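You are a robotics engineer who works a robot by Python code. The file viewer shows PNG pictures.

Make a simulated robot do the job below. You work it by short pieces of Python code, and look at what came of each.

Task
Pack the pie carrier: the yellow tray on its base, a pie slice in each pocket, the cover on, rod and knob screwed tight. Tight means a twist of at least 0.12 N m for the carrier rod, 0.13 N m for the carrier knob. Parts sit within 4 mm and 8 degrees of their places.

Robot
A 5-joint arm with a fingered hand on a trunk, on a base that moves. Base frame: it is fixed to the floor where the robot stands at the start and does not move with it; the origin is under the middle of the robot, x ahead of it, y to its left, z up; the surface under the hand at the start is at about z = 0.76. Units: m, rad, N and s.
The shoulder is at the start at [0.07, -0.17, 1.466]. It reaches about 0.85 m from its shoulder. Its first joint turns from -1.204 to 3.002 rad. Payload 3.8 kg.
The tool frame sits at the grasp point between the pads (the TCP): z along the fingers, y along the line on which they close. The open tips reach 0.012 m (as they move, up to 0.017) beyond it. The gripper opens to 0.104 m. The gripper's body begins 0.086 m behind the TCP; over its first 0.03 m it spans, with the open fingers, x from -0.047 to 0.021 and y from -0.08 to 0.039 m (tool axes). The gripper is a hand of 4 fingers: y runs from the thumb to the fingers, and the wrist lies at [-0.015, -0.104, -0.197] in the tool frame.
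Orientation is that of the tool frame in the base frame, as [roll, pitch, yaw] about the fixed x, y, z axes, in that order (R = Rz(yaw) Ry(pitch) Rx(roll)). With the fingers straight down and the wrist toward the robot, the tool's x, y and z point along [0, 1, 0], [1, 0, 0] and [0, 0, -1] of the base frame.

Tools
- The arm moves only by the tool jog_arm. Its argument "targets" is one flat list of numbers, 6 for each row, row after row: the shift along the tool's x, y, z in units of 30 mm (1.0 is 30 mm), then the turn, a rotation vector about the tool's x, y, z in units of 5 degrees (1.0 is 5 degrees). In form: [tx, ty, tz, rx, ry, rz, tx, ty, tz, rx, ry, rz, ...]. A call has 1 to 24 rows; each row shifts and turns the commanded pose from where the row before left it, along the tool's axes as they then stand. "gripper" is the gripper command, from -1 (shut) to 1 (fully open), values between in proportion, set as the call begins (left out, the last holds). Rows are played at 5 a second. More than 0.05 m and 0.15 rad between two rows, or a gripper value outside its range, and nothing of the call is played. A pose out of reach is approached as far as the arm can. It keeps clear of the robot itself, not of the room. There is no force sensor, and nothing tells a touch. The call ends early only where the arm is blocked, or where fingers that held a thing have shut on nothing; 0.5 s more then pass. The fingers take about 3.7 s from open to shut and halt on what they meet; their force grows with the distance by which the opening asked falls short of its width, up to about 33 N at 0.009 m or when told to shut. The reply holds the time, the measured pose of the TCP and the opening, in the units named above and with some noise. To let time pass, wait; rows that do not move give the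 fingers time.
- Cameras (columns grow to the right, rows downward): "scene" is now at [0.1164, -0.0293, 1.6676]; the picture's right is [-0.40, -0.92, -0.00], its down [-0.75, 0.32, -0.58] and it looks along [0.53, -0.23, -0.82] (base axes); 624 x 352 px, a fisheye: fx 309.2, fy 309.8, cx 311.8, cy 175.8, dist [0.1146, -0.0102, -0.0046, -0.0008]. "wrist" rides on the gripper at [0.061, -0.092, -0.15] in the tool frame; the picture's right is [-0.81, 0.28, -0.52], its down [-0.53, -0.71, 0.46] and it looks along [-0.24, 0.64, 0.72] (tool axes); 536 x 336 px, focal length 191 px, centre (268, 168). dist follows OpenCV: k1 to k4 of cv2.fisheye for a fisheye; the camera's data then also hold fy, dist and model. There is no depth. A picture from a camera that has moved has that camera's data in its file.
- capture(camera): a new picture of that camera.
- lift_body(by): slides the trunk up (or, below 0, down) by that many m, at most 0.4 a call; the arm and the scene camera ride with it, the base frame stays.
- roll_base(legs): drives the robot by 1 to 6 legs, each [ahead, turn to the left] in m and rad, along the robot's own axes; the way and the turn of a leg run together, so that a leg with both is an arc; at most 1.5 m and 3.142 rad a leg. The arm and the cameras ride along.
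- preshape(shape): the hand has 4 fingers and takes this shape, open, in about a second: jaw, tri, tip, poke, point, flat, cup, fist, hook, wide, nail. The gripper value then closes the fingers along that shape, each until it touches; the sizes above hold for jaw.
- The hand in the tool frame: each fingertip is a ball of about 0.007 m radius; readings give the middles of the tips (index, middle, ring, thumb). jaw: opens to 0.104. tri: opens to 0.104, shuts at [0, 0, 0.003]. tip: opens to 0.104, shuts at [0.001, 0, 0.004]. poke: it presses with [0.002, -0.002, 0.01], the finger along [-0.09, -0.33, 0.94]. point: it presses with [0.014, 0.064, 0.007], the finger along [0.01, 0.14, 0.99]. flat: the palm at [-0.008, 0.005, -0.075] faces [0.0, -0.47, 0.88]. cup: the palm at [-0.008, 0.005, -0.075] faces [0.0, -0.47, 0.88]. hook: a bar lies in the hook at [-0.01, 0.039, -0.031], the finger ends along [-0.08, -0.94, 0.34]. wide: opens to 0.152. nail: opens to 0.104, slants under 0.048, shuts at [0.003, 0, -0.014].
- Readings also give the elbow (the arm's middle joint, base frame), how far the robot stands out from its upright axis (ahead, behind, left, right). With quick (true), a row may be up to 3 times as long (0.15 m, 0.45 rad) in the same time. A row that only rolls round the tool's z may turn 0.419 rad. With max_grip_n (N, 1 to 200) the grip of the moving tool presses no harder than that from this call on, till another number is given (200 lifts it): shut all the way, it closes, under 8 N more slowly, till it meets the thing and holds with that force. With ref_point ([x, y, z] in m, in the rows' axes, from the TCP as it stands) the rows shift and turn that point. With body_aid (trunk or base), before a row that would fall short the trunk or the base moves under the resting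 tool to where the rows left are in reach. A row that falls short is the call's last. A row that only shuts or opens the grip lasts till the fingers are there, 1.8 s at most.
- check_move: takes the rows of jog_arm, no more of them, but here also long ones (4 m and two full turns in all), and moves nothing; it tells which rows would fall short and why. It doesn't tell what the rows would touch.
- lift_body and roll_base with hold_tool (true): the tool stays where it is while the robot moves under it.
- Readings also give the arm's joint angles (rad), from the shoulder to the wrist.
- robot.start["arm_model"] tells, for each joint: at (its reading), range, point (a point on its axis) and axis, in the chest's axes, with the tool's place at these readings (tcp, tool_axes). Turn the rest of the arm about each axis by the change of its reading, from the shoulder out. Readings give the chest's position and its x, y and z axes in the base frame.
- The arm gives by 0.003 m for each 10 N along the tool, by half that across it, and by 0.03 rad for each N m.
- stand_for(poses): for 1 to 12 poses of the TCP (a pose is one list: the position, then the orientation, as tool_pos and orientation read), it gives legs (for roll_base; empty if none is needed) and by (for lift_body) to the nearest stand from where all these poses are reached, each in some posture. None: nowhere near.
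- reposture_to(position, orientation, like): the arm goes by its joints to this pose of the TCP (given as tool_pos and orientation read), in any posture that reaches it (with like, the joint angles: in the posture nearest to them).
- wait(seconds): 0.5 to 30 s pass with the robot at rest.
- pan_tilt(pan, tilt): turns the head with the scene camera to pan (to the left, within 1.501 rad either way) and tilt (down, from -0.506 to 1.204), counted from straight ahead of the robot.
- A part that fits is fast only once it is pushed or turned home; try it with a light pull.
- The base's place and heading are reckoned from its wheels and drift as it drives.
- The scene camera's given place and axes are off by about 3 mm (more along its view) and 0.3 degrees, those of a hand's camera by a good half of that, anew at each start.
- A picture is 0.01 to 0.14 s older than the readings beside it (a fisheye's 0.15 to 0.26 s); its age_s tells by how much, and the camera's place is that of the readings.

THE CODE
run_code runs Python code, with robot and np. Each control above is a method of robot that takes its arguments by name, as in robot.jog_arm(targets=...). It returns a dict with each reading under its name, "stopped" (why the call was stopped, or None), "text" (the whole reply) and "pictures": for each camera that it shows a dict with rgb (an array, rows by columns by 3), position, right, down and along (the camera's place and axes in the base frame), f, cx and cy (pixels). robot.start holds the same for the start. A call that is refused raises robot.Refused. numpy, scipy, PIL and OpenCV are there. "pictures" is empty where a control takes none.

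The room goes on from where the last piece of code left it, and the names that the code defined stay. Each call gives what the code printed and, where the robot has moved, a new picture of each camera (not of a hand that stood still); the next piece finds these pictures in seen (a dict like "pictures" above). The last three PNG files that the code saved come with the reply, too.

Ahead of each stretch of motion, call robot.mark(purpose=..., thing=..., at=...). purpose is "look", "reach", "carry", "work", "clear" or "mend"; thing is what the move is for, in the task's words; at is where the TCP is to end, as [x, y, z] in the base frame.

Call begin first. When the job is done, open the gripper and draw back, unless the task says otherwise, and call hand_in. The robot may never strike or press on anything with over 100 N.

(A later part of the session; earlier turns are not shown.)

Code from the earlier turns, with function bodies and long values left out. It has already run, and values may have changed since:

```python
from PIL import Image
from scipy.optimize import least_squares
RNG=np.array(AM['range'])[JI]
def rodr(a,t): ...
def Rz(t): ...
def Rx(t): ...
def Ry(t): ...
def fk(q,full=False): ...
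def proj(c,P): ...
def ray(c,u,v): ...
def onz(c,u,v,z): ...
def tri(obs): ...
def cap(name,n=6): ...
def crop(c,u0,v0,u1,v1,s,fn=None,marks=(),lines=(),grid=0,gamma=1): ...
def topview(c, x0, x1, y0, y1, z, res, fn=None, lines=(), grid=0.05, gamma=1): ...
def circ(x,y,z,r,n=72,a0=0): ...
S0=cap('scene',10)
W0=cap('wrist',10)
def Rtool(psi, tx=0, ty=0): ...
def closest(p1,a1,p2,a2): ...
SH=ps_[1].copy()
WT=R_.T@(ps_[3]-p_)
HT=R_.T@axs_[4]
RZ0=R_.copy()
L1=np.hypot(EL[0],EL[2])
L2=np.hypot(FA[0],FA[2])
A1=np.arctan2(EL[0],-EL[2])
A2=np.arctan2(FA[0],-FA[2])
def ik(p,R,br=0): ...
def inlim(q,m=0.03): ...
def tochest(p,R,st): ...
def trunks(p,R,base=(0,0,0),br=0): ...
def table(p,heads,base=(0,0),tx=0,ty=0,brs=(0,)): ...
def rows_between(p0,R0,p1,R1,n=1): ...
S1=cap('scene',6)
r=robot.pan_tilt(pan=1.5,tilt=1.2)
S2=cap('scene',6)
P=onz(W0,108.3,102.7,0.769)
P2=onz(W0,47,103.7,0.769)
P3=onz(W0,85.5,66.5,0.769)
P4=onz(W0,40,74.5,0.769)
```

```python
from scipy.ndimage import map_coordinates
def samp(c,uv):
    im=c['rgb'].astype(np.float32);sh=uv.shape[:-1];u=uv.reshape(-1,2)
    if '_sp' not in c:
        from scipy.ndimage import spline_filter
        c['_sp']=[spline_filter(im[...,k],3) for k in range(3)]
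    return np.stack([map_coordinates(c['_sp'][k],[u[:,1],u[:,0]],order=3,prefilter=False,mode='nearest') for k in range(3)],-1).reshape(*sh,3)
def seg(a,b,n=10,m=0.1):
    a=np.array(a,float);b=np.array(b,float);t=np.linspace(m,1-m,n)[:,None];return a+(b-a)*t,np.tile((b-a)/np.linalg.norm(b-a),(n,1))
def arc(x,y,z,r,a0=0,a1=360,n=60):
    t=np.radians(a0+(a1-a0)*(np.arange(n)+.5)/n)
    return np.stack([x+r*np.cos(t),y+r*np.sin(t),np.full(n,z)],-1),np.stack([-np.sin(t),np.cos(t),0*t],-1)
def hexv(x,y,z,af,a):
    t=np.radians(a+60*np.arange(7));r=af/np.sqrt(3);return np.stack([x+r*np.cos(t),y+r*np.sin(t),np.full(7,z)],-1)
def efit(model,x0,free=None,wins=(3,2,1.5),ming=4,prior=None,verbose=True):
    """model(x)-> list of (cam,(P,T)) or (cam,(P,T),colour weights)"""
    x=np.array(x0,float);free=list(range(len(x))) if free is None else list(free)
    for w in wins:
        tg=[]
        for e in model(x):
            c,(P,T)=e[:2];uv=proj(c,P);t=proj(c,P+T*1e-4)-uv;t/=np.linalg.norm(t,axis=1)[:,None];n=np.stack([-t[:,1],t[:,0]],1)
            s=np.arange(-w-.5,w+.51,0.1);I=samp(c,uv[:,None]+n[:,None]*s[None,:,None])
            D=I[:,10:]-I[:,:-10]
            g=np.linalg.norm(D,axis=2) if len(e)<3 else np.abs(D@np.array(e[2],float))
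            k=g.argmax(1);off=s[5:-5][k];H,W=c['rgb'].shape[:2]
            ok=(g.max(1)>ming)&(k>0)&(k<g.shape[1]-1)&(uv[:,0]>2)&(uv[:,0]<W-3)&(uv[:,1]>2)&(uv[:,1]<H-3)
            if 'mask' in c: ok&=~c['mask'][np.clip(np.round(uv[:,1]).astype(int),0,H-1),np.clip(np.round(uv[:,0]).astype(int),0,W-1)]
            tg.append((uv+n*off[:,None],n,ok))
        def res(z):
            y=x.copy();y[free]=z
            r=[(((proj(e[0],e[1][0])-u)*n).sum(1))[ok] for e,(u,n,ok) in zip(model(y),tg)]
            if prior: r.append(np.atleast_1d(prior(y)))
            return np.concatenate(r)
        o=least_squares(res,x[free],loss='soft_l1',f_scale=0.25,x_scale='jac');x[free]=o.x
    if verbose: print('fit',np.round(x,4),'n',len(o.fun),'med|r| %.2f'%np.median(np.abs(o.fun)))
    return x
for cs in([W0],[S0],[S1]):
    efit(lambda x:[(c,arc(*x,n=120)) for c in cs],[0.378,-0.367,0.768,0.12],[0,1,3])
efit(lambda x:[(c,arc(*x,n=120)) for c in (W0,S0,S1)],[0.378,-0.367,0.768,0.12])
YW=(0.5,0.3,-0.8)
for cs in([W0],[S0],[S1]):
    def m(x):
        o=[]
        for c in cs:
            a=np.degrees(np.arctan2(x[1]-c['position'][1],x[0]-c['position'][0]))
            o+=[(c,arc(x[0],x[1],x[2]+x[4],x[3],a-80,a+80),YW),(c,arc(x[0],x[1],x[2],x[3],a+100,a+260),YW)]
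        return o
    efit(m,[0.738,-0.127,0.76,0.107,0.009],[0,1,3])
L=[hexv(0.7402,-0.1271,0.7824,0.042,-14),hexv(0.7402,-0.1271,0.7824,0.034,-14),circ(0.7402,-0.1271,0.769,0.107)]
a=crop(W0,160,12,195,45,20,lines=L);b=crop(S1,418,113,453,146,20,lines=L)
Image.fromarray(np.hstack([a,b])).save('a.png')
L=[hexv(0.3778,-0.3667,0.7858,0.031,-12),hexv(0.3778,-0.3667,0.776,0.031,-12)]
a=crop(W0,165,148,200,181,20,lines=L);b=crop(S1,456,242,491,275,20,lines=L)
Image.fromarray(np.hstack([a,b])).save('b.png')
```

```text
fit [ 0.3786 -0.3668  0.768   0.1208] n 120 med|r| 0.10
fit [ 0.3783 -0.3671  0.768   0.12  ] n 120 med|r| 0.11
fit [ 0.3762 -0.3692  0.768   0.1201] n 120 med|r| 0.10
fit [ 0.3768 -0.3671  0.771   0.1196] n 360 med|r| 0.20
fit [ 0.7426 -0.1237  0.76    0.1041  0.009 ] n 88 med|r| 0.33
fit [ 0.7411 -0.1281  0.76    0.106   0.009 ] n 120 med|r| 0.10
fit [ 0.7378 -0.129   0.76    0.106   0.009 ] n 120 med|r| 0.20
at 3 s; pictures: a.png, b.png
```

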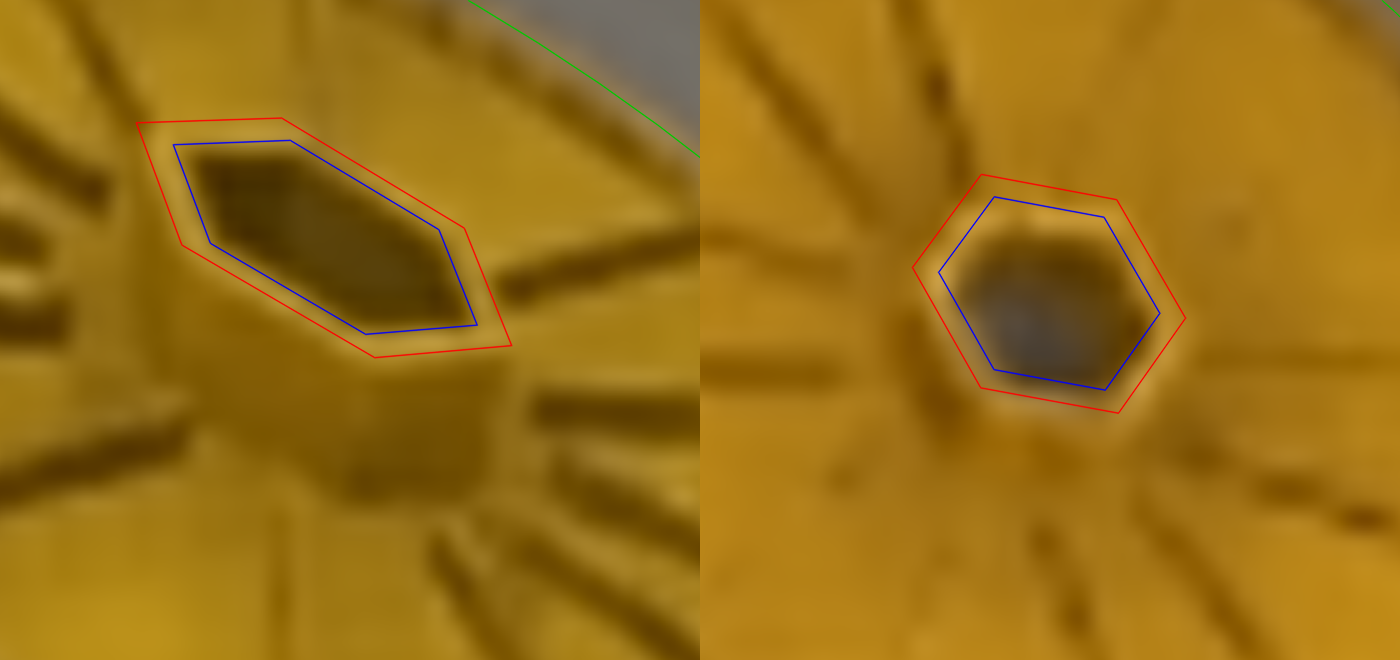

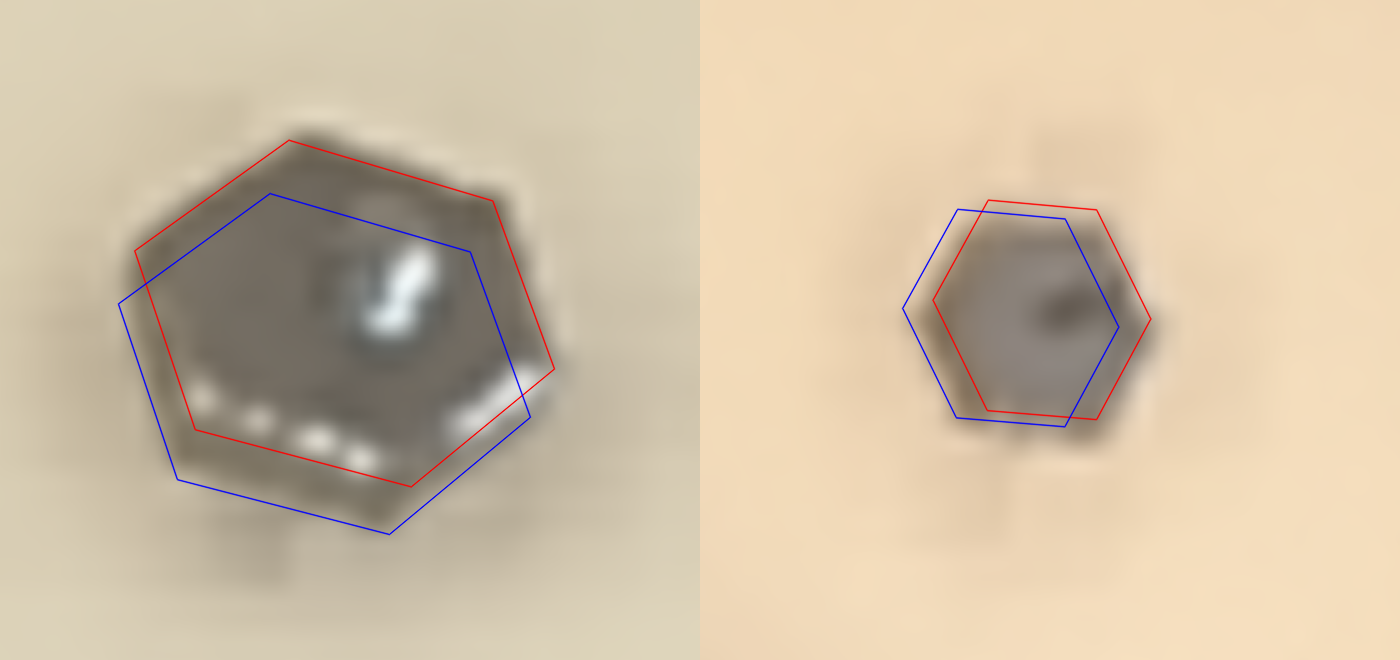

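```python
SG=dict(w0=0.00325,ha=18.6,L=0.074,h1=0.022,h2=0.035,bul=0.004,inset=0.004)
def slice_pts(x,y,z,a,g=SG):
    Ra=Rz(np.radians(a));ha=np.radians(g['ha']);o=np.array([x,y,z])
    f=lambda l,sg,h:o+Ra@np.array([l*np.cos(ha),sg*(g['w0']+l*np.sin(ha)),h])
    return f,Ra,o
BL=(0,0,1.)
def slice_edges(c,x,y,z,a,g=SG,ref=None,n=12):
    f,Ra,o=slice_pts(x,y,z,a,g);ha=np.radians(g['ha']);out=[]
    fr,Rr,orr=slice_pts(*ref,g) if ref is not None else (f,Ra,o)
    Lc=g['L']-g['inset']
    for sg in(1,-1):
        nrm=Rr@np.array([-np.sin(ha),sg*np.cos(ha),0]);v=c['position']-fr(0.035,sg,0.02);vis=nrm@v/np.linalg.norm(v)
        h=g['h1'] if vis>0 else g['h2']
        out.append((c,seg(f(0,sg,h),f(Lc,sg,h),n),BL))
    v=c['position']-fr(0.07,0,0.02);h=g['h1'] if Rr[:,0]@v>0 else g['h2']
    t=np.linspace(-.75,.75,9)[:,None];A=f(Lc,1,h);B=f(Lc,-1,h)
    P=(A+B)/2+(A-B)/2*t+Ra[:,0]*g['bul']*(1-t*t);T=(A-B)/2-2*t*Ra[:,0]*g['bul'];T=T/np.linalg.norm(T,axis=1)[:,None]
    out.append((c,(P,T),BL));return out
def slice_line(x,y,z,a,h=0.035,g=SG):
    f,Ra,o=slice_pts(x,y,z,a,g);L=g['L']-(g['inset'] if h>0.023 else 0)
    t=np.linspace(1,-1,9)[:,None];A=f(L,1,h);B=f(L,-1,h)
    return np.vstack([f(0,1,h),(A+B)/2+(A-B)/2*t+Ra[:,0]*g['bul']*(1-t*t),f(0,-1,h),f(0,1,h)])
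SL={'A':[0.602,-0.043,0.769,172],'B':[0.49,-0.061,0.769,-94],'C':[0.472,-0.19,0.769,-16],'D':[0.412,0.008,0.769,-25],'E':[0.399,-0.114,0.769,69],'F':[0.36,-0.155,0.769,-19]}
for k in SL:
    ref=list(SL[k])
    SL[k]=efit(lambda x:slice_edges(S0,*x,ref=ref),SL[k],[0,1,3],wins=(2,1.5,1))
    if k in 'BCF': efit(lambda x:slice_edges(W0,*x,ref=ref),SL[k],[0,1,3],wins=(2,1.5,1))
crop(S0,240,205,340,292,12,'a.png',lines=[slice_line(*SL[k]) for k in SL])
crop(W0,0,0,180,115,8,'b.png',lines=[slice_line(*SL[k],h) for k in SL for h in(0,0.035)])
```

```text
fit [  0.6037  -0.0435   0.769  170.3923] n 28 med|r| 0.30
fit [  0.4911  -0.0633   0.769  -91.7995] n 27 med|r| 0.27
fit [  0.4931  -0.0628   0.769  -91.6937] n 23 med|r| 0.22
fit [  0.4706  -0.194    0.769  -14.5376] n 28 med|r| 0.27
fit [  0.4695  -0.1924   0.769  -13.8082] n 26 med|r| 0.15
fit [  0.4121   0.0139   0.769  -27.0878] n 27 med|r| 0.26
fit [ 0.3981 -0.1167  0.769  64.9487] n 28 med|r| 0.22
fit [  0.3562  -0.1595   0.769  -15.9774] n 31 med|r| 0.33
fit [  0.3574  -0.1558   0.769  -16.0037] n 23 med|r| 0.29
at 3 s; pictures: a.png, b.png
```

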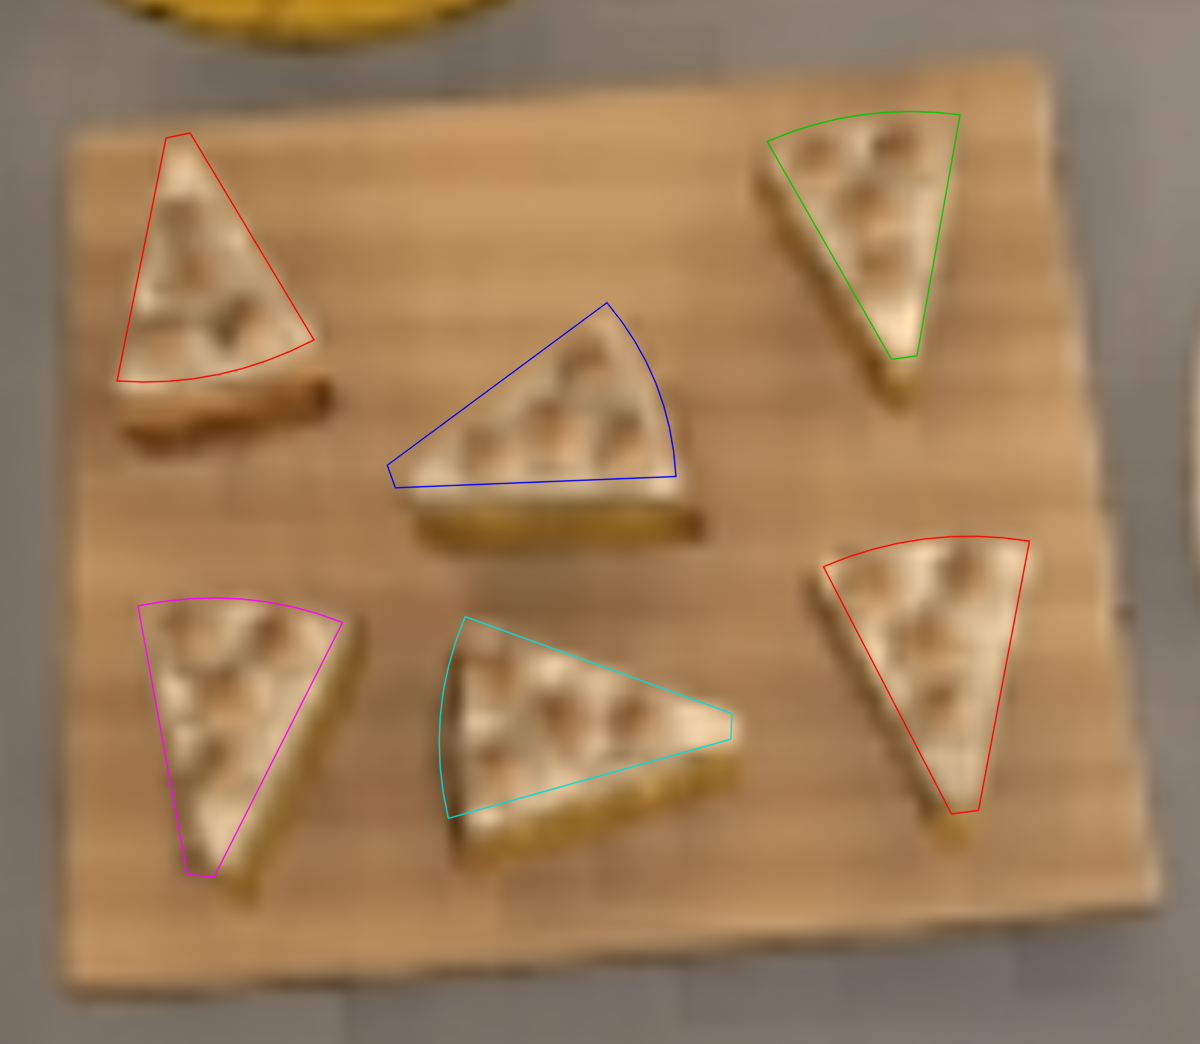

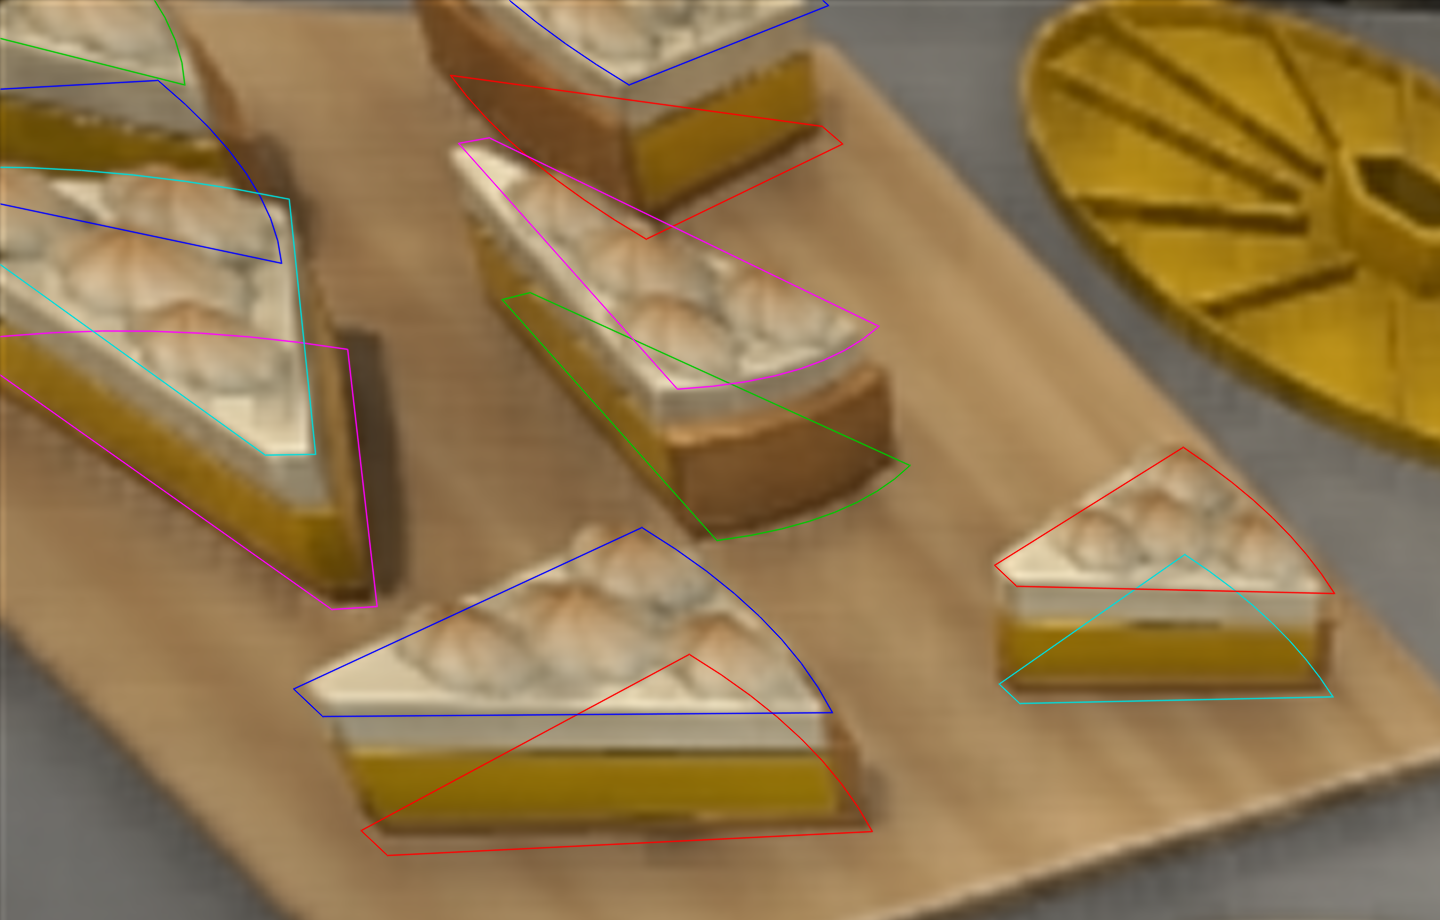

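```python
def ikv(p,R,br=0):
    w=p+R@WT-SH;d2=(w*w).sum(-1)
    with np.errstate(invalid='ignore'):
        q4=np.arccos((d2-L1*L1-L2*L2)/(2*L1*L2))+A1-A2
        wx=L1*np.sin(A1)+L2*np.sin(A2+q4);wz=L1*np.cos(A1)+L2*np.cos(A2+q4)
        q2=np.arcsin(-w[...,1]/wz)
    if br:q2=np.pi-q2
    q1=np.arctan2(w[...,0],-w[...,2])-np.arctan2(wx,wz*np.cos(q2))
    def ry(v,t):c,s=np.cos(t),np.sin(t);return np.stack([c*v[...,0]+s*v[...,2],v[...,1]+0*t,-s*v[...,0]+c*v[...,2]],-1)
    def rx(v,t):c,s=np.cos(t),np.sin(t);return np.stack([v[...,0]+0*t,c*v[...,1]-s*v[...,2],s*v[...,1]+c*v[...,2]],-1)
    back=lambda v:ry(rx(ry(v,q1),q2),q4)
    h=back(R@HT);q6=np.arctan2(h[...,0],-h[...,2]);m=ry(back(R@RZ0[0]),q6);q7=-np.arctan2(m[...,1],m[...,0])
    return np.stack([q1,q2,q4,q6,q7],-1),np.arcsin(h[...,1])
ZS=np.arange(1.10,1.4876,0.004)
LEAN=[(tx,ty) for tx in(-15,-10,-5,0,5,10,15) for ty in range(-40,41,5)]
RL=np.array([Rtool(0,a,b) for a,b in LEAN]);LC=np.array([(a/10)**2+(b/25)**2 for a,b in LEAN])
def feas(p,psi,base,zmax=1.47):
    Rb=Rz(base[2]);pc=(Rb.T@(np.asarray(p)-[base[0],base[1],0]))[None,None]-np.array([0,0,1.])*ZS[None,:,None]
    R=(Rb.T@Rz(np.radians(psi))@RL)[:,None];ok=np.zeros(len(LEAN),bool)
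    for br in(0,1):
        q,e=ikv(pc,R,br);l=np.all((q>RNG[:,0]+.06)&(q<RNG[:,1]-.06),-1)&(q[...,2]>0.4)&(ZS<zmax)
        ok|=((e[:,1:]*e[:,:-1]<=0)&l[:,1:]&l[:,:-1]).any(1)|((np.abs(e)<0.008)&l).any(1)
    return ok
BC=np.array([0.378,-0.367]);POCK=[17,77,137,-163,-103,-43]
ua=lambda a:np.array([np.cos(np.radians(a)),np.sin(np.radians(a))])
from scipy.optimize import linear_sum_assignment
def stance(base,show=False):
    FP={(k,s):feas([*(SL[k][:2]+0.047*ua(SL[k][3])),0.79],SL[k][3]+s,base) for k in SL for s in(90,-90)}
    FQ={(a,s):feas([*(BC+0.074*ua(a)),0.803],a+s,base) for a in POCK for s in(90,-90)}
    C=np.full((6,6),20.);I={}
    for i,k in enumerate(SL):
        for j,a in enumerate(POCK):
            for s in(90,-90):
                c=np.where(FP[k,s]&FQ[a,s],LC,20)
                if c.min()<C[i,j]:C[i,j]=c.min();I[i,j]=(s,LEAN[c.argmin()])
    r,cc=linear_sum_assignment(C)
    return C[r,cc].sum(),[(list(SL)[i],POCK[j],I.get((i,j))) for i,j in zip(r,cc)]
for hd in range(0,71,5): print(hd,*stance((0,0,np.radians(hd))))
```

```text
0 61.809999999999995 [('A', 17, None), ('B', -163, (90, (0, 5))), ('C', 77, None), ('D', 137, (90, (10, -15))), ('E', -103, (90, (5, 10))), ('F', -43, None)]
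5 62.09 [('A', 17, None), ('B', 77, (-90, (0, 5))), ('C', 137, None), ('D', -163, (90, (10, -10))), ('E', -103, (90, (5, 20))), ('F', -43, None)]
10 42.54 [('A', 137, None), ('B', -163, (90, (0, 5))), ('C', 77, None), ('D', 17, (90, (5, -25))), ('E', -43, (90, (5, 25))), ('F', -103, (90, (0, 0)))]
15 22.94 [('A', 17, None), ('B', 137, (90, (0, 0))), ('C', -103, (90, (0, 0))), ('D', -43, (90, (5, -30))), ('E', 77, (-90, (5, 25))), ('F', -163, (90, (0, 0)))]
20 23.46 [('A', 137, None), ('B', -163, (90, (0, 0))), ('C', -103, (90, (0, 0))), ('D', 17, (90, (5, -35))), ('E', 77, (-90, (5, 25))), ('F', -43, (90, (0, 0)))]
25 22.5 [('A', 17, None), ('B', -163, (90, (0, 0))), ('C', -103, (90, (0, 5))), ('D', 77, (-90, (5, -30))), ('E', -43, (90, (0, -10))), ('F', 137, (90, (-5, 15)))]
30 1.9000000000000001 [('A', 137, (-90, (5, -10))), ('B', -163, (90, (0, 0))), ('C', 17, (-90, (0, -10))), ('D', -103, (90, (5, 0))), ('E', 77, (-90, (10, 5))), ('F', -43, (90, (0, -5)))]
35 1.5700000000000003 [('A', 17, (-90, (0, 0))), ('B', -163, (90, (0, 0))), ('C', 137, (-90, (0, 0))), ('D', -103, (90, (5, 10))), ('E', 77, (-90, (10, 0))), ('F', -43, (90, (0, -10)))]
40 1.65 [('A', 17, (-90, (0, 5))), ('B', -163, (90, (0, 0))), ('C', -43, (90, (0, 0))), ('D', -103, (90, (5, 15))), ('E', 77, (-90, (10, 0))), ('F', 137, (-90, (0, 0)))]
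45 2.7600000000000002 [('A', -103, (90, (10, 10))), ('B', -43, (90, (0, 0))), ('C', 17, (-90, (0, 10))), ('D', -163, (90, (0, -5))), ('E', 77, (-90, (10, -15))), ('F', 137, (-90, (0, 5)))]
50 5.3100000000000005 [('A', -103, (90, (15, 15))), ('B', -163, (90, (5, 0))), ('C', -43, (90, (0, 0))), ('D', 137, (-90, (0, 5))), ('E', 77, (-90, (15, 0))), ('F', 17, (-90, (0, 10)))]
55 5.890000000000001 [('A', 137, (-90, (0, 5))), ('B', -43, (90, (5, -5))), ('C', -163, (90, (-5, -5))), ('D', 17, (-90, (-5, 10))), ('E', 77, (-90, (15, 0))), ('F', -103, (90, (15, -15)))]
60 25.41 [('A', 137, (-90, (0, 10))), ('B', -43, (90, (10, 5))), ('C', 17, (90, (0, -25))), ('D', -163, (90, (5, 0))), ('E', 77, (-90, (10, -35))), ('F', -103, None)]
65 27.470000000000002 [('A', 137, (-90, (0, 15))), ('B', -103, None), ('C', 17, (90, (-5, -20))), ('D', -163, (90, (5, 0))), ('E', 77, (-90, (10, -40))), ('F', -43, (90, (15, -10)))]
70 45.28 [('A', 77, (-90, (15, -20))), ('B', 17, (90, (5, -20))), ('C', -163, (90, (5, 0))), ('D', -103, None), ('E', -43, None), ('F', 137, (-90, (5, 25)))]
at 3 s; pictures: none, as the robot has not moved
```

```python
PS=np.arange(-180,180,2.)
def strokes(p,base,tx,ty,tol=0.025,zs=np.arange(1.15,1.4876,0.004)):
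    Rb=Rz(base[2]);pc=(Rb.T@(np.asarray(p)-[base[0],base[1],0]))[None,None]-np.array([0,0,1.])*zs[:,None,None]
    R=np.array([Rb.T@Rtool(a,tx,ty) for a in PS])[None];best=(0,)
    for br in(0,1):
        q,e=ikv(pc,R,br);l=np.all((q>RNG[:,0]+.04)&(q<RNG[:,1]-.04),-1)&(q[...,2]>0.35)&(np.abs(e)<tol)
        run=np.zeros(len(zs));
        for j in range(len(PS)):
            run=(run+1)*l[:,j];i=run.argmax()
            if run[i]*2>best[0]:best=(run[i]*2,br,round(zs[i],3),PS[j]-2*(run[i]-1),PS[j],np.round(q[i,j-int(run[i])+1],2),np.round(q[i,j],2))
    return best
for tx in(0,5,10):
  for hd in (-20,-10,0,5,10,15,20,25,30,35,40):
    print(tx,hd,*strokes((0.378,-0.367,0.86),(0,0,np.radians(hd)),tx,0))
```

```text
0 -20 4.0 0 1.19 -36.0 -34.0 [ 0.2   0.17  2.21 -1.79  0.29] [ 0.2   0.19  2.21 -1.78  0.27]
0 -10 34.0 1 1.186 0.0 32.0 [-0.83  2.17  2.21 -0.5   2.04] [-0.82  2.13  2.01  0.03  1.55]
0 0 28.0 1 1.27 10.0 36.0 [-0.94  1.75  2.05 -0.38  1.61] [-0.95  1.81  1.89  0.05  1.29]
0 5 10.0 0 1.278 -80.0 -72.0 [-0.18  0.63  2.13 -1.94  1.6 ] [-0.24  0.69  2.16 -1.84  1.54]
0 10 42.0 0 1.342 -102.0 -62.0 [-0.17  0.58  1.88 -1.96  1.98] [-0.45  0.75  2.04 -1.5   1.63]
0 15 104.0 0 1.386 -92.0 10.0 [-0.33  0.64  1.82 -1.72  2.01] [-0.88  1.13  1.75 -0.24  1.2 ]
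0 20 20.0 0 1.406 -72.0 -54.0 [-0.56  0.75  1.83 -1.41  1.97] [-0.68  0.81  1.86 -1.17  1.82]
0 25 12.0 0 1.43 -70.0 -60.0 [-0.65  0.76  1.75 -1.3   2.07] [-0.71  0.78  1.77 -1.17  1.98]
0 30 8.0 0 1.486 -80.0 -74.0 [-0.57  0.65  1.5  -1.24  2.18] [-0.6   0.65  1.51 -1.18  2.12]
0 35 8.0 0 1.462 -68.0 -62.0 [-0.79  0.76  1.62 -1.13  2.26] [-0.82  0.76  1.63 -1.06  2.2 ]
0 40 6.0 0 1.478 -68.0 -64.0 [-0.83  0.73  1.54 -1.06  2.34] [-0.85  0.72  1.54 -1.02  2.3 ]
5 -20 6.0 0 1.486 -32.0 -28.0 [ 0.06  0.1   1.31 -0.82  0.22] [ 0.06  0.11  1.3  -0.81  0.17]
5 -10 40.0 1 1.15 64.0 102.0 [-0.79  2.31  1.85  0.51  1.24] [-0.93  2.52  1.66  0.89  0.74]
5 0 56.0 1 1.274 -18.0 36.0 [-1.11  2.09  2.14 -0.74  2.36] [-1.01  1.93  1.89  0.01  1.39]
5 5 34.0 0 1.346 -106.0 -74.0 [-0.07  0.5   1.83 -1.96  1.92] [-0.24  0.6   1.96 -1.65  1.55]
5 10 54.0 0 1.418 -108.0 -56.0 [-0.15  0.51  1.62 -1.74  2.06] [-0.41  0.64  1.78 -1.22  1.46]
5 15 60.0 0 1.466 -98.0 -40.0 [-0.24  0.53  1.5  -1.5   2.04] [-0.5   0.66  1.6  -0.86  1.36]
5 20 56.0 0 1.486 -82.0 -28.0 [-0.39  0.58  1.49 -1.27  1.96] [-0.59  0.7   1.5  -0.62  1.32]
5 25 54.0 0 1.486 -64.0 -12.0 [-0.57  0.67  1.53 -1.04  1.9 ] [-0.72  0.77  1.44 -0.37  1.27]
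5 30 14.0 0 1.486 -58.0 -46.0 [-0.69  0.72  1.52 -0.94  1.98] [-0.74  0.73  1.52 -0.79  1.83]
5 35 10.0 0 1.482 -56.0 -48.0 [-0.81  0.76  1.53 -0.88  2.1 ] [-0.84  0.76  1.52 -0.79  2.  ]
5 40 8.0 0 1.474 -56.0 -50.0 [-0.92  0.79  1.55 -0.85  2.26] [-0.94  0.79  1.54 -0.79  2.18]
10 -20 6.0 0 1.29 -40.0 -36.0 [ 0.15  0.14  1.93 -1.63  0.35] [ 0.15  0.16  1.93 -1.62  0.3 ]
10 -10 52.0 1 1.182 44.0 94.0 [-0.85  2.33  1.94  0.19  1.54] [-0.97  2.52  1.72  0.68  0.85]
10 0 44.0 1 1.278 6.0 48.0 [-1.05  2.02  2.01 -0.38  1.93] [-1.07  2.07  1.83  0.12  1.32]
10 5 52.0 0 1.442 -118.0 -68.0 [-0.03  0.42  1.47 -1.7   2.1 ] [-0.22  0.5   1.63 -1.3   1.41]
10 10 34.0 0 1.486 -100.0 -68.0 [-0.14  0.47  1.39 -1.42  1.94] [-0.26  0.51  1.47 -1.15  1.51]
10 15 2.0 0 1.35 -6.0 -6.0 [-1.1   1.53  1.91 -0.5   1.86] [-1.1   1.53  1.91 -0.5   1.86]
10 20 34.0 0 1.378 -4.0 28.0 [-1.07  1.34  1.82 -0.44  1.71] [-1.09  1.4   1.69 -0.06  1.27]
10 25 42.0 0 1.402 -14.0 26.0 [-1.05  1.19  1.77 -0.52  1.79] [-1.08  1.25  1.61 -0.04  1.24]
10 30 44.0 0 1.43 -22.0 20.0 [-1.02  1.04  1.68 -0.54  1.84] [-1.05  1.09  1.52 -0.05  1.25]
10 35 50.0 0 1.462 -32.0 16.0 [-0.96  0.9   1.56 -0.58  1.92] [-0.99  0.94  1.38 -0.01  1.22]
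10 40 14.0 0 1.482 -40.0 -28.0 [-0.95  0.82  1.47 -0.59  2.05] [-0.97  0.82  1.44 -0.46  1.88]
at 3 s; pictures: none, as the robot has not moved
```

```python
def sols(p,R,base,zlo=1.05,zhi=1.487,m=0.05):
    zs=np.arange(zlo,zhi,0.001);Rb=Rz(base[2]);pc=(Rb.T@(np.asarray(p)-[base[0],base[1],0]))[None]-np.array([0,0,1.])*zs[:,None];out=[]
    for br in(0,1):
        q,e=ikv(pc,Rb.T@R,br);l=np.all((q>RNG[:,0]+m)&(q<RNG[:,1]-m),-1)
        for i in np.where((e[1:]*e[:-1]<=0)&l[1:]&l[:-1])[0]:
            f=e[i]/(e[i]-e[i+1]);out.append((zs[i]+f*0.001,q[i]+f*(q[i+1]-q[i])))
    return out
def sf(o): return ' | '.join('%.3f %s'%(z,np.round(q,2)) for z,q in o)
for hd in(0,15,30,35):
  b=(0,0,np.radians(hd))
  for psi in(16,-44,76):
    for d in(1,-59,61):
        ok=feas((0.741,-0.127,0.778),psi,b,1.44)&feas((0.378,-0.367,0.797),psi+d,b,1.44)
        if ok.any():
            i=np.where(ok,LC,99).argmin();print(hd,psi,d,LEAN[i],sf(sols((0.741,-0.127,0.778),Rtool(psi,*LEAN[i]),b)),'=>',sf(sols((0.378,-0.367,0.797),Rtool(psi+d,*LEAN[i]),b)))
print()
for hd in(33,):
  b=(0,0,np.radians(hd))
  for k in SL:
    for s in(90,-90):
      pp=[*(SL[k][:2]+0.047*ua(SL[k][3])),0.792];f1=feas(pp,SL[k][3]+s,b,1.44)
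      for a in POCK:
        pq=[*(BC+0.074*ua(a)),0.805];ok=f1&feas(pq,a+s,b,1.44)
        if ok.any():
            i=np.where(ok,LC,99).argmin()
            if LC[i]<1.6: print(k,s,a,round(SL[k][3]+s),LEAN[i],sf(sols(pp,Rtool(SL[k][3]+s,*LEAN[i]),b)),'=>',sf(sols(pq,Rtool(a+s,*LEAN[i]),b)))
```

```text
0 16 -59 (-5, -10) 1.169 [ 0.8  -0.05  0.91 -0.96 -0.31] => 1.137 [-0.13  0.69  2.36 -1.86  0.92]
0 16 61 (-5, -10) 1.169 [ 0.8  -0.05  0.91 -0.96 -0.31] => 1.183 [-0.95  1.87  1.72  0.56  0.69]
0 -44 1 (15, 30)  => 1.212 [-0.97  1.67  2.03 -0.44  2.67]
0 -44 -59 (15, 30)  => 1.226 [-0.32  0.61  2.18 -1.61  2.31]
0 -44 61 (15, 30)  => 1.174 [-1.01  1.98  1.64  0.51  2.07]
15 16 1 (0, -15) 1.273 [ 0.68  0.2   0.77 -0.78 -0.18] => 1.349 [-0.75  0.91  1.75 -0.42  0.7 ]
15 16 -59 (0, -15) 1.273 [ 0.68  0.2   0.77 -0.78 -0.18] => 1.286 [-0.52  0.8   2.02 -1.49  1.34]
15 16 61 (0, -15) 1.273 [ 0.68  0.2   0.77 -0.78 -0.18] => 
15 -44 1 (5, 25) 1.090 [ 0.65  0.29  1.4  -1.43  1.09] => 1.449 [-0.5   0.6   1.24 -0.18  1.62]
15 -44 -59 (5, 25) 1.090 [ 0.65  0.29  1.4  -1.43  1.09] => 1.267 [-0.58  0.79  2.1  -1.61  2.64]
15 -44 61 (5, 30) 1.218 [ 0.52  0.26  1.15 -0.98  1.18] => 1.260 [-1.02  1.43  1.45  0.55  1.72]
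30 16 1 (0, 0) 1.104 [-1.08  2.35  1.38 -0.02  2.56] => 1.425 [-0.8   0.8   1.24  0.14  0.97]
30 16 -59 (0, -20) 1.331 [ 0.49  0.43  0.75 -0.64  0.04] => 1.352 [-0.73  0.82  1.8  -1.35  1.63]
30 16 61 (0, -20) 1.331 [ 0.49  0.43  0.75 -0.64  0.04] => 1.354 [-1.04  1.05  1.33  0.54  0.18]
30 -44 1 (10, 10) 1.335 [ 0.67  0.44  0.47 -0.81  1.14] => 1.391 [-0.93  0.9   1.59 -0.55  2.11]
30 -44 -59 (0, 15) 1.199 [ 0.39  0.55  1.32 -1.27  1.28] => 1.401 [-0.59  0.64  1.59 -1.37  2.67]
30 -44 61 (0, 10) 1.132 [ 0.49  0.57  1.41 -1.52  1.17] => 1.388 [-0.9   0.92  1.25  0.32  1.2 ]
35 16 1 (0, 5) 1.108 [-1.02  2.15  1.37  0.04  2.47] => 1.435 [-0.8   0.76  1.06  0.33  1.05]
35 16 -59 (0, -20) 1.371 [ 0.52  0.47  0.47 -0.43  0.09] => 1.372 [-0.79  0.8   1.71 -1.27  1.73]
35 16 61 (0, -20) 1.371 [ 0.52  0.47  0.47 -0.43  0.09] => 1.373 [-1.02  0.95  1.21  0.61  0.15]
35 -44 1 (5, -5)  => 1.411 [-0.84  0.79  1.56 -0.84  1.9 ]
35 -44 -59 (0, 15) 1.274 [ 0.3   0.59  1.13 -1.05  1.4 ] => 1.433 [-0.6   0.6   1.44 -1.26  2.74]
35 -44 61 (0, 5) 1.195 [ 0.41  0.62  1.27 -1.42  1.23] => 1.435 [-0.8   0.76  1.06  0.33  1.05]
35 76 1 (15, -25) 1.104 [-1.02  2.22  1.35  0.22  1.31] => 1.391 [-1.04  0.93  1.41  0.18  0.  ]
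35 76 -59 (15, -20) 1.098 [-1.04  2.24  1.27  0.36  1.38] => 1.429 [-0.83  0.77  1.45 -0.45  0.78]

A -90 17 80 (0, 5) 1.103 [-0.8   2.11  1.79  0.39  1.52] => 1.427 [-0.5   0.68  1.43 -1.13  2.15]
A -90 77 80 (5, -20) 1.128 [-0.83  2.1   2.09 -0.28  1.23] => 1.301 [-0.96  1.07  2.11 -1.25  1.55]
A -90 137 80 (0, 0) 1.115 [-0.81  2.09  1.85  0.26  1.44] => 1.394 [-1.06  0.89  1.46  0.3   0.69]
B 90 -163 -2 (0, 0) 1.312 [-0.43  0.58  1.96 -1.06  0.98] => 1.385 [-0.98  0.78  1.77 -1.17  2.43]
B 90 -103 -2 (10, -5) 1.437 [-0.2   0.37  1.43 -0.91  0.71] => 1.418 [-0.95  0.9   1.31 -0.24  1.54]
B 90 -43 -2 (0, 0) 1.312 [-0.43  0.58  1.96 -1.06  0.98] => 1.336 [-1.01  1.15  1.07  0.66  0.94]
C 90 17 75 (0, -30) 1.291 [-0.82  1.14  1.74 -0.05  0.27] => 1.304 [-1.08  1.25  1.22  0.87 -0.09]
C 90 -163 75 (-5, -15) 1.268 [-0.91  1.37  1.65  0.23  0.65] => 1.418 [-0.71  0.64  1.58 -1.4   2.06]
C 90 -103 75 (10, -10) 1.260 [-1.09  1.71  1.74  0.04  0.95] => 1.418 [-0.94  0.89  1.36 -0.37  1.48]
C 90 -43 75 (0, 5) 1.234 [-1.05  1.69  1.53  0.52  1.11] => 1.318 [-1.04  1.2   1.04  0.76  1.04]
C -90 17 -105 (0, 5) 1.325 [-0.02  0.52  1.52 -1.91  2.33] => 1.427 [-0.5   0.68  1.43 -1.13  2.15]
C -90 77 -105 (10, 10) 1.439 [-0.02  0.43  1.17 -1.39  2.43] => 1.386 [-0.95  0.94  1.66 -0.38  1.74]
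C -90 137 -105 (0, 0) 1.359 [ 0.05  0.48  1.33 -1.83  2.26] => 1.394 [-1.06  0.89  1.46  0.3   0.69]
D 90 -163 63 (0, 0) 1.132 [-0.84  2.02  2.33 -0.42  1.61] => 1.385 [-0.98  0.78  1.77 -1.17  2.43]
D 90 -103 63 (5, 20) 1.132 [-0.86  2.06  2.08  0.1   1.87] => 1.433 [-0.74  0.76  0.77  0.52  1.61]
D 90 -43 63 (0, 0) 1.132 [-0.84  2.02  2.33 -0.42  1.61] => 1.336 [-1.01  1.15  1.07  0.66  0.94]
D -90 137 -117 (10, -10) 1.404 [ 0.22  0.14  1.17 -1.87  2.48] => 1.402 [-1.05  0.87  1.63 -0.09  0.55]
E -90 77 -25 (10, 0) 1.217 [-0.32  0.46  2.37 -1.83  1.21] => 1.348 [-1.06  1.11  1.87 -0.67  1.83]
F 90 17 74 (0, -30) 1.345 [-0.87  0.75  1.85 -0.14 -0.11] => 1.304 [-1.08  1.25  1.22  0.87 -0.09]
F 90 -163 74 (-5, -5) 1.290 [-1.06  1.28  1.87  0.12  0.64] => 1.370 [-0.94  0.77  1.82 -1.35  2.35]
F 90 -43 74 (0, -10) 1.291 [-1.06  1.27  1.96 -0.08  0.57] => 1.372 [-0.91  1.02  1.09  0.49  0.72]
F -90 17 -106 (-5, -20)  => 1.406 [-0.23  0.63  1.28 -1.56  1.73]
F -90 77 -106 (10, 5) 1.412 [-0.3   0.36  1.62 -1.65  2.51] => 1.370 [-0.99  1.01  1.76 -0.53  1.76]
F -90 137 -106 (0, -10) 1.416 [-0.09  0.34  1.37 -1.86  2.3 ] => 1.438 [-0.92  0.71  1.35  0.23  0.41]
at 3 s; pictures: none, as the robot has not moved
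```

```python
def feas2(p,psi,base,zmin=1.19,zmax=1.435,m=0.09):
    Rb=Rz(base[2]);pc=(Rb.T@(np.asarray(p)-[base[0],base[1],0]))[None,None]-np.array([0,0,1.])*ZS[None,:,None]
    R=(Rb.T@Rz(np.radians(psi))@RL)[:,None];ok=np.zeros(len(LEAN),bool)
    for br in(0,1):
        q,e=ikv(pc,R,br);l=np.all((q>RNG[:,0]+m)&(q<RNG[:,1]-m),-1)&(q[...,2]>0.4)&(ZS<zmax)&(ZS>zmin)
        ok|=((e[:,1:]*e[:,:-1]<=0)&l[:,1:]&l[:,:-1]).any(1)
    return ok
for hd in(15,25,30,35,40,45,50):
  b=(0,0,np.radians(hd));print('--',hd)
  FQ={(a,s):feas2([*(BC+0.074*ua(a)),0.805],a+s,b) for a in POCK for s in(90,-90)}
  for k in SL:
    o=[]
    for s in(90,-90):
      pp=[*(SL[k][:2]+0.047*ua(SL[k][3])),0.792];f1=feas2(pp,SL[k][3]+s,b)
      if f1.any(): o.append('[pick%+d %s]'%(s,LEAN[np.where(f1,LC,99).argmin()]))
      for a in POCK:
        ok=f1&FQ[a,s]
        if ok.any():
            i=np.where(ok,LC,99).argmin()
            if LC[i]<2.6: o.append('%d%s'%(a,LEAN[i]))
    print(k,' '.join(o))
```

```text
-- 15
A 
B [pick+90 (0, 0)] -163(0, 0) -103(0, 0) -43(-10, 5)
C 
D [pick+90 (10, -25)] -163(5, -35) -103(10, -25) -43(10, -25)
E [pick-90 (5, 25)] 17(5, 25) 77(5, 25) -43(5, 25)
F [pick+90 (-10, -35)]
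-- 25
A 
B [pick+90 (0, 0)] -163(0, 0) -103(5, 0) -43(0, 0) [pick-90 (0, 25)] 17(0, 25) 77(0, 25) -43(0, 25)
C [pick+90 (0, 0)] 17(0, -35) -163(0, 0) -103(5, 0) -43(0, 0) [pick-90 (10, 0)] 77(10, 10) 137(10, -20)
D [pick+90 (10, -30)] -103(10, -30) -43(10, -30) [pick-90 (5, -30)] 17(5, -30) 77(5, -30)
E [pick-90 (10, 10)] 17(5, 25) 77(10, 10)
F [pick+90 (0, -10)] 17(0, -35) -163(0, -10) -103(10, -25) -43(0, -10) [pick-90 (10, -5)]
-- 30
A [pick+90 (15, -20)]
B [pick+90 (0, 0)] -163(0, 0) -103(0, 25) -43(0, 0) [pick-90 (5, 30)] 77(5, 30)
C [pick+90 (0, 0)] 17(-5, -30) -163(0, 0) -43(0, 0) [pick-90 (5, 0)] 17(0, -20) 77(5, -20) 137(5, -10)
D [pick+90 (0, -35)] 17(0, -35) -103(10, -30) -43(10, -30) [pick-90 (10, -15)] 77(10, -15) 137(10, -15)
E [pick-90 (10, 5)] 17(10, 25) 77(10, 10)
F [pick+90 (0, -15)] 17(-5, -30) -163(-5, -10) -103(10, -25) -43(0, -15) [pick-90 (5, -5)] 17(0, -20)
-- 35
A [pick+90 (10, -20)] -43(10, -20)
B [pick+90 (0, 0)] 137(5, 35) -163(0, 0) -103(5, 25) -43(0, 0) [pick-90 (15, 35)]
C [pick+90 (-5, -5)] 17(0, -35) -163(-5, -5) -43(-5, -5) [pick-90 (0, 0)] 17(0, 10) 77(10, 15) 137(0, 0)
D [pick+90 (5, -30)]
E [pick-90 (10, 0)] 77(10, 0)
F [pick+90 (0, -15)] 17(0, -35) -163(-5, -10) -43(0, -15) [pick-90 (0, -5)] 77(10, 10) 137(0, -5)
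-- 40
A [pick+90 (5, -15)] -103(15, 10) -43(5, -15) [pick-90 (10, 0)] 17(-10, -20) 77(10, -10)
B [pick+90 (0, 0)] 137(5, 30) -163(-5, -5) -103(10, 20) -43(0, 0)
C [pick+90 (0, -5)] 17(-5, -30) -163(-5, -5) -43(0, -5) [pick-90 (0, 10)] 17(0, 10) 137(-5, 5)
D [pick+90 (0, 5)] -163(-10, -10) -103(10, 20) -43(0, 5) [pick-90 (-5, -15)] 17(-10, -20)
E [pick-90 (10, 0)] 17(10, 20)
F [pick+90 (0, -15)] 17(-5, -30) -163(-5, -10) -43(0, -15) [pick-90 (0, 5)] 17(5, 15)
-- 45
A [pick+90 (0, -10)] -43(0, -10) [pick-90 (0, 0)] 17(-5, 5) 77(10, -20) 137(0, 5)
B [pick+90 (0, 0)] 137(5, 35) -43(0, 0)
C [pick+90 (0, -10)] 17(-5, -30) -163(-5, -5) -43(0, -10) [pick-90 (0, 15)] 17(0, 15) 137(-5, 10)
D [pick+90 (0, -10)] 137(5, 35) -163(-5, -5) -43(0, -10) [pick-90 (15, 10)] 77(15, 10)
E [pick-90 (5, 0)] 77(15, 5)
F [pick+90 (0, -10)] -163(-10, -10) -43(0, -10) [pick-90 (0, 10)] 17(-5, 5) 137(-5, 5)
-- 50
A [pick+90 (0, 0)] -43(0, 0) [pick-90 (-5, 0)] 17(-10, 5) 77(10, -30) 137(-10, 15) -163(0, -40)
B [pick+90 (0, -10)] 17(0, -30) -43(5, 0)
C [pick+90 (0, -5)] -163(-5, -5) -43(0, -5) [pick-90 (-5, 20)] 17(-10, 10) 137(-10, 10)
D [pick+90 (0, 0)] 137(-5, 35) -163(-5, -5) -43(0, 0)
E [pick-90 (5, 0)]
F [pick+90 (0, -10)] -163(-5, -5) [pick-90 (-5, 10)] 17(-5, 10) 137(-5, 10)
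at 3 s; pictures: none, as the robot has not moved
```

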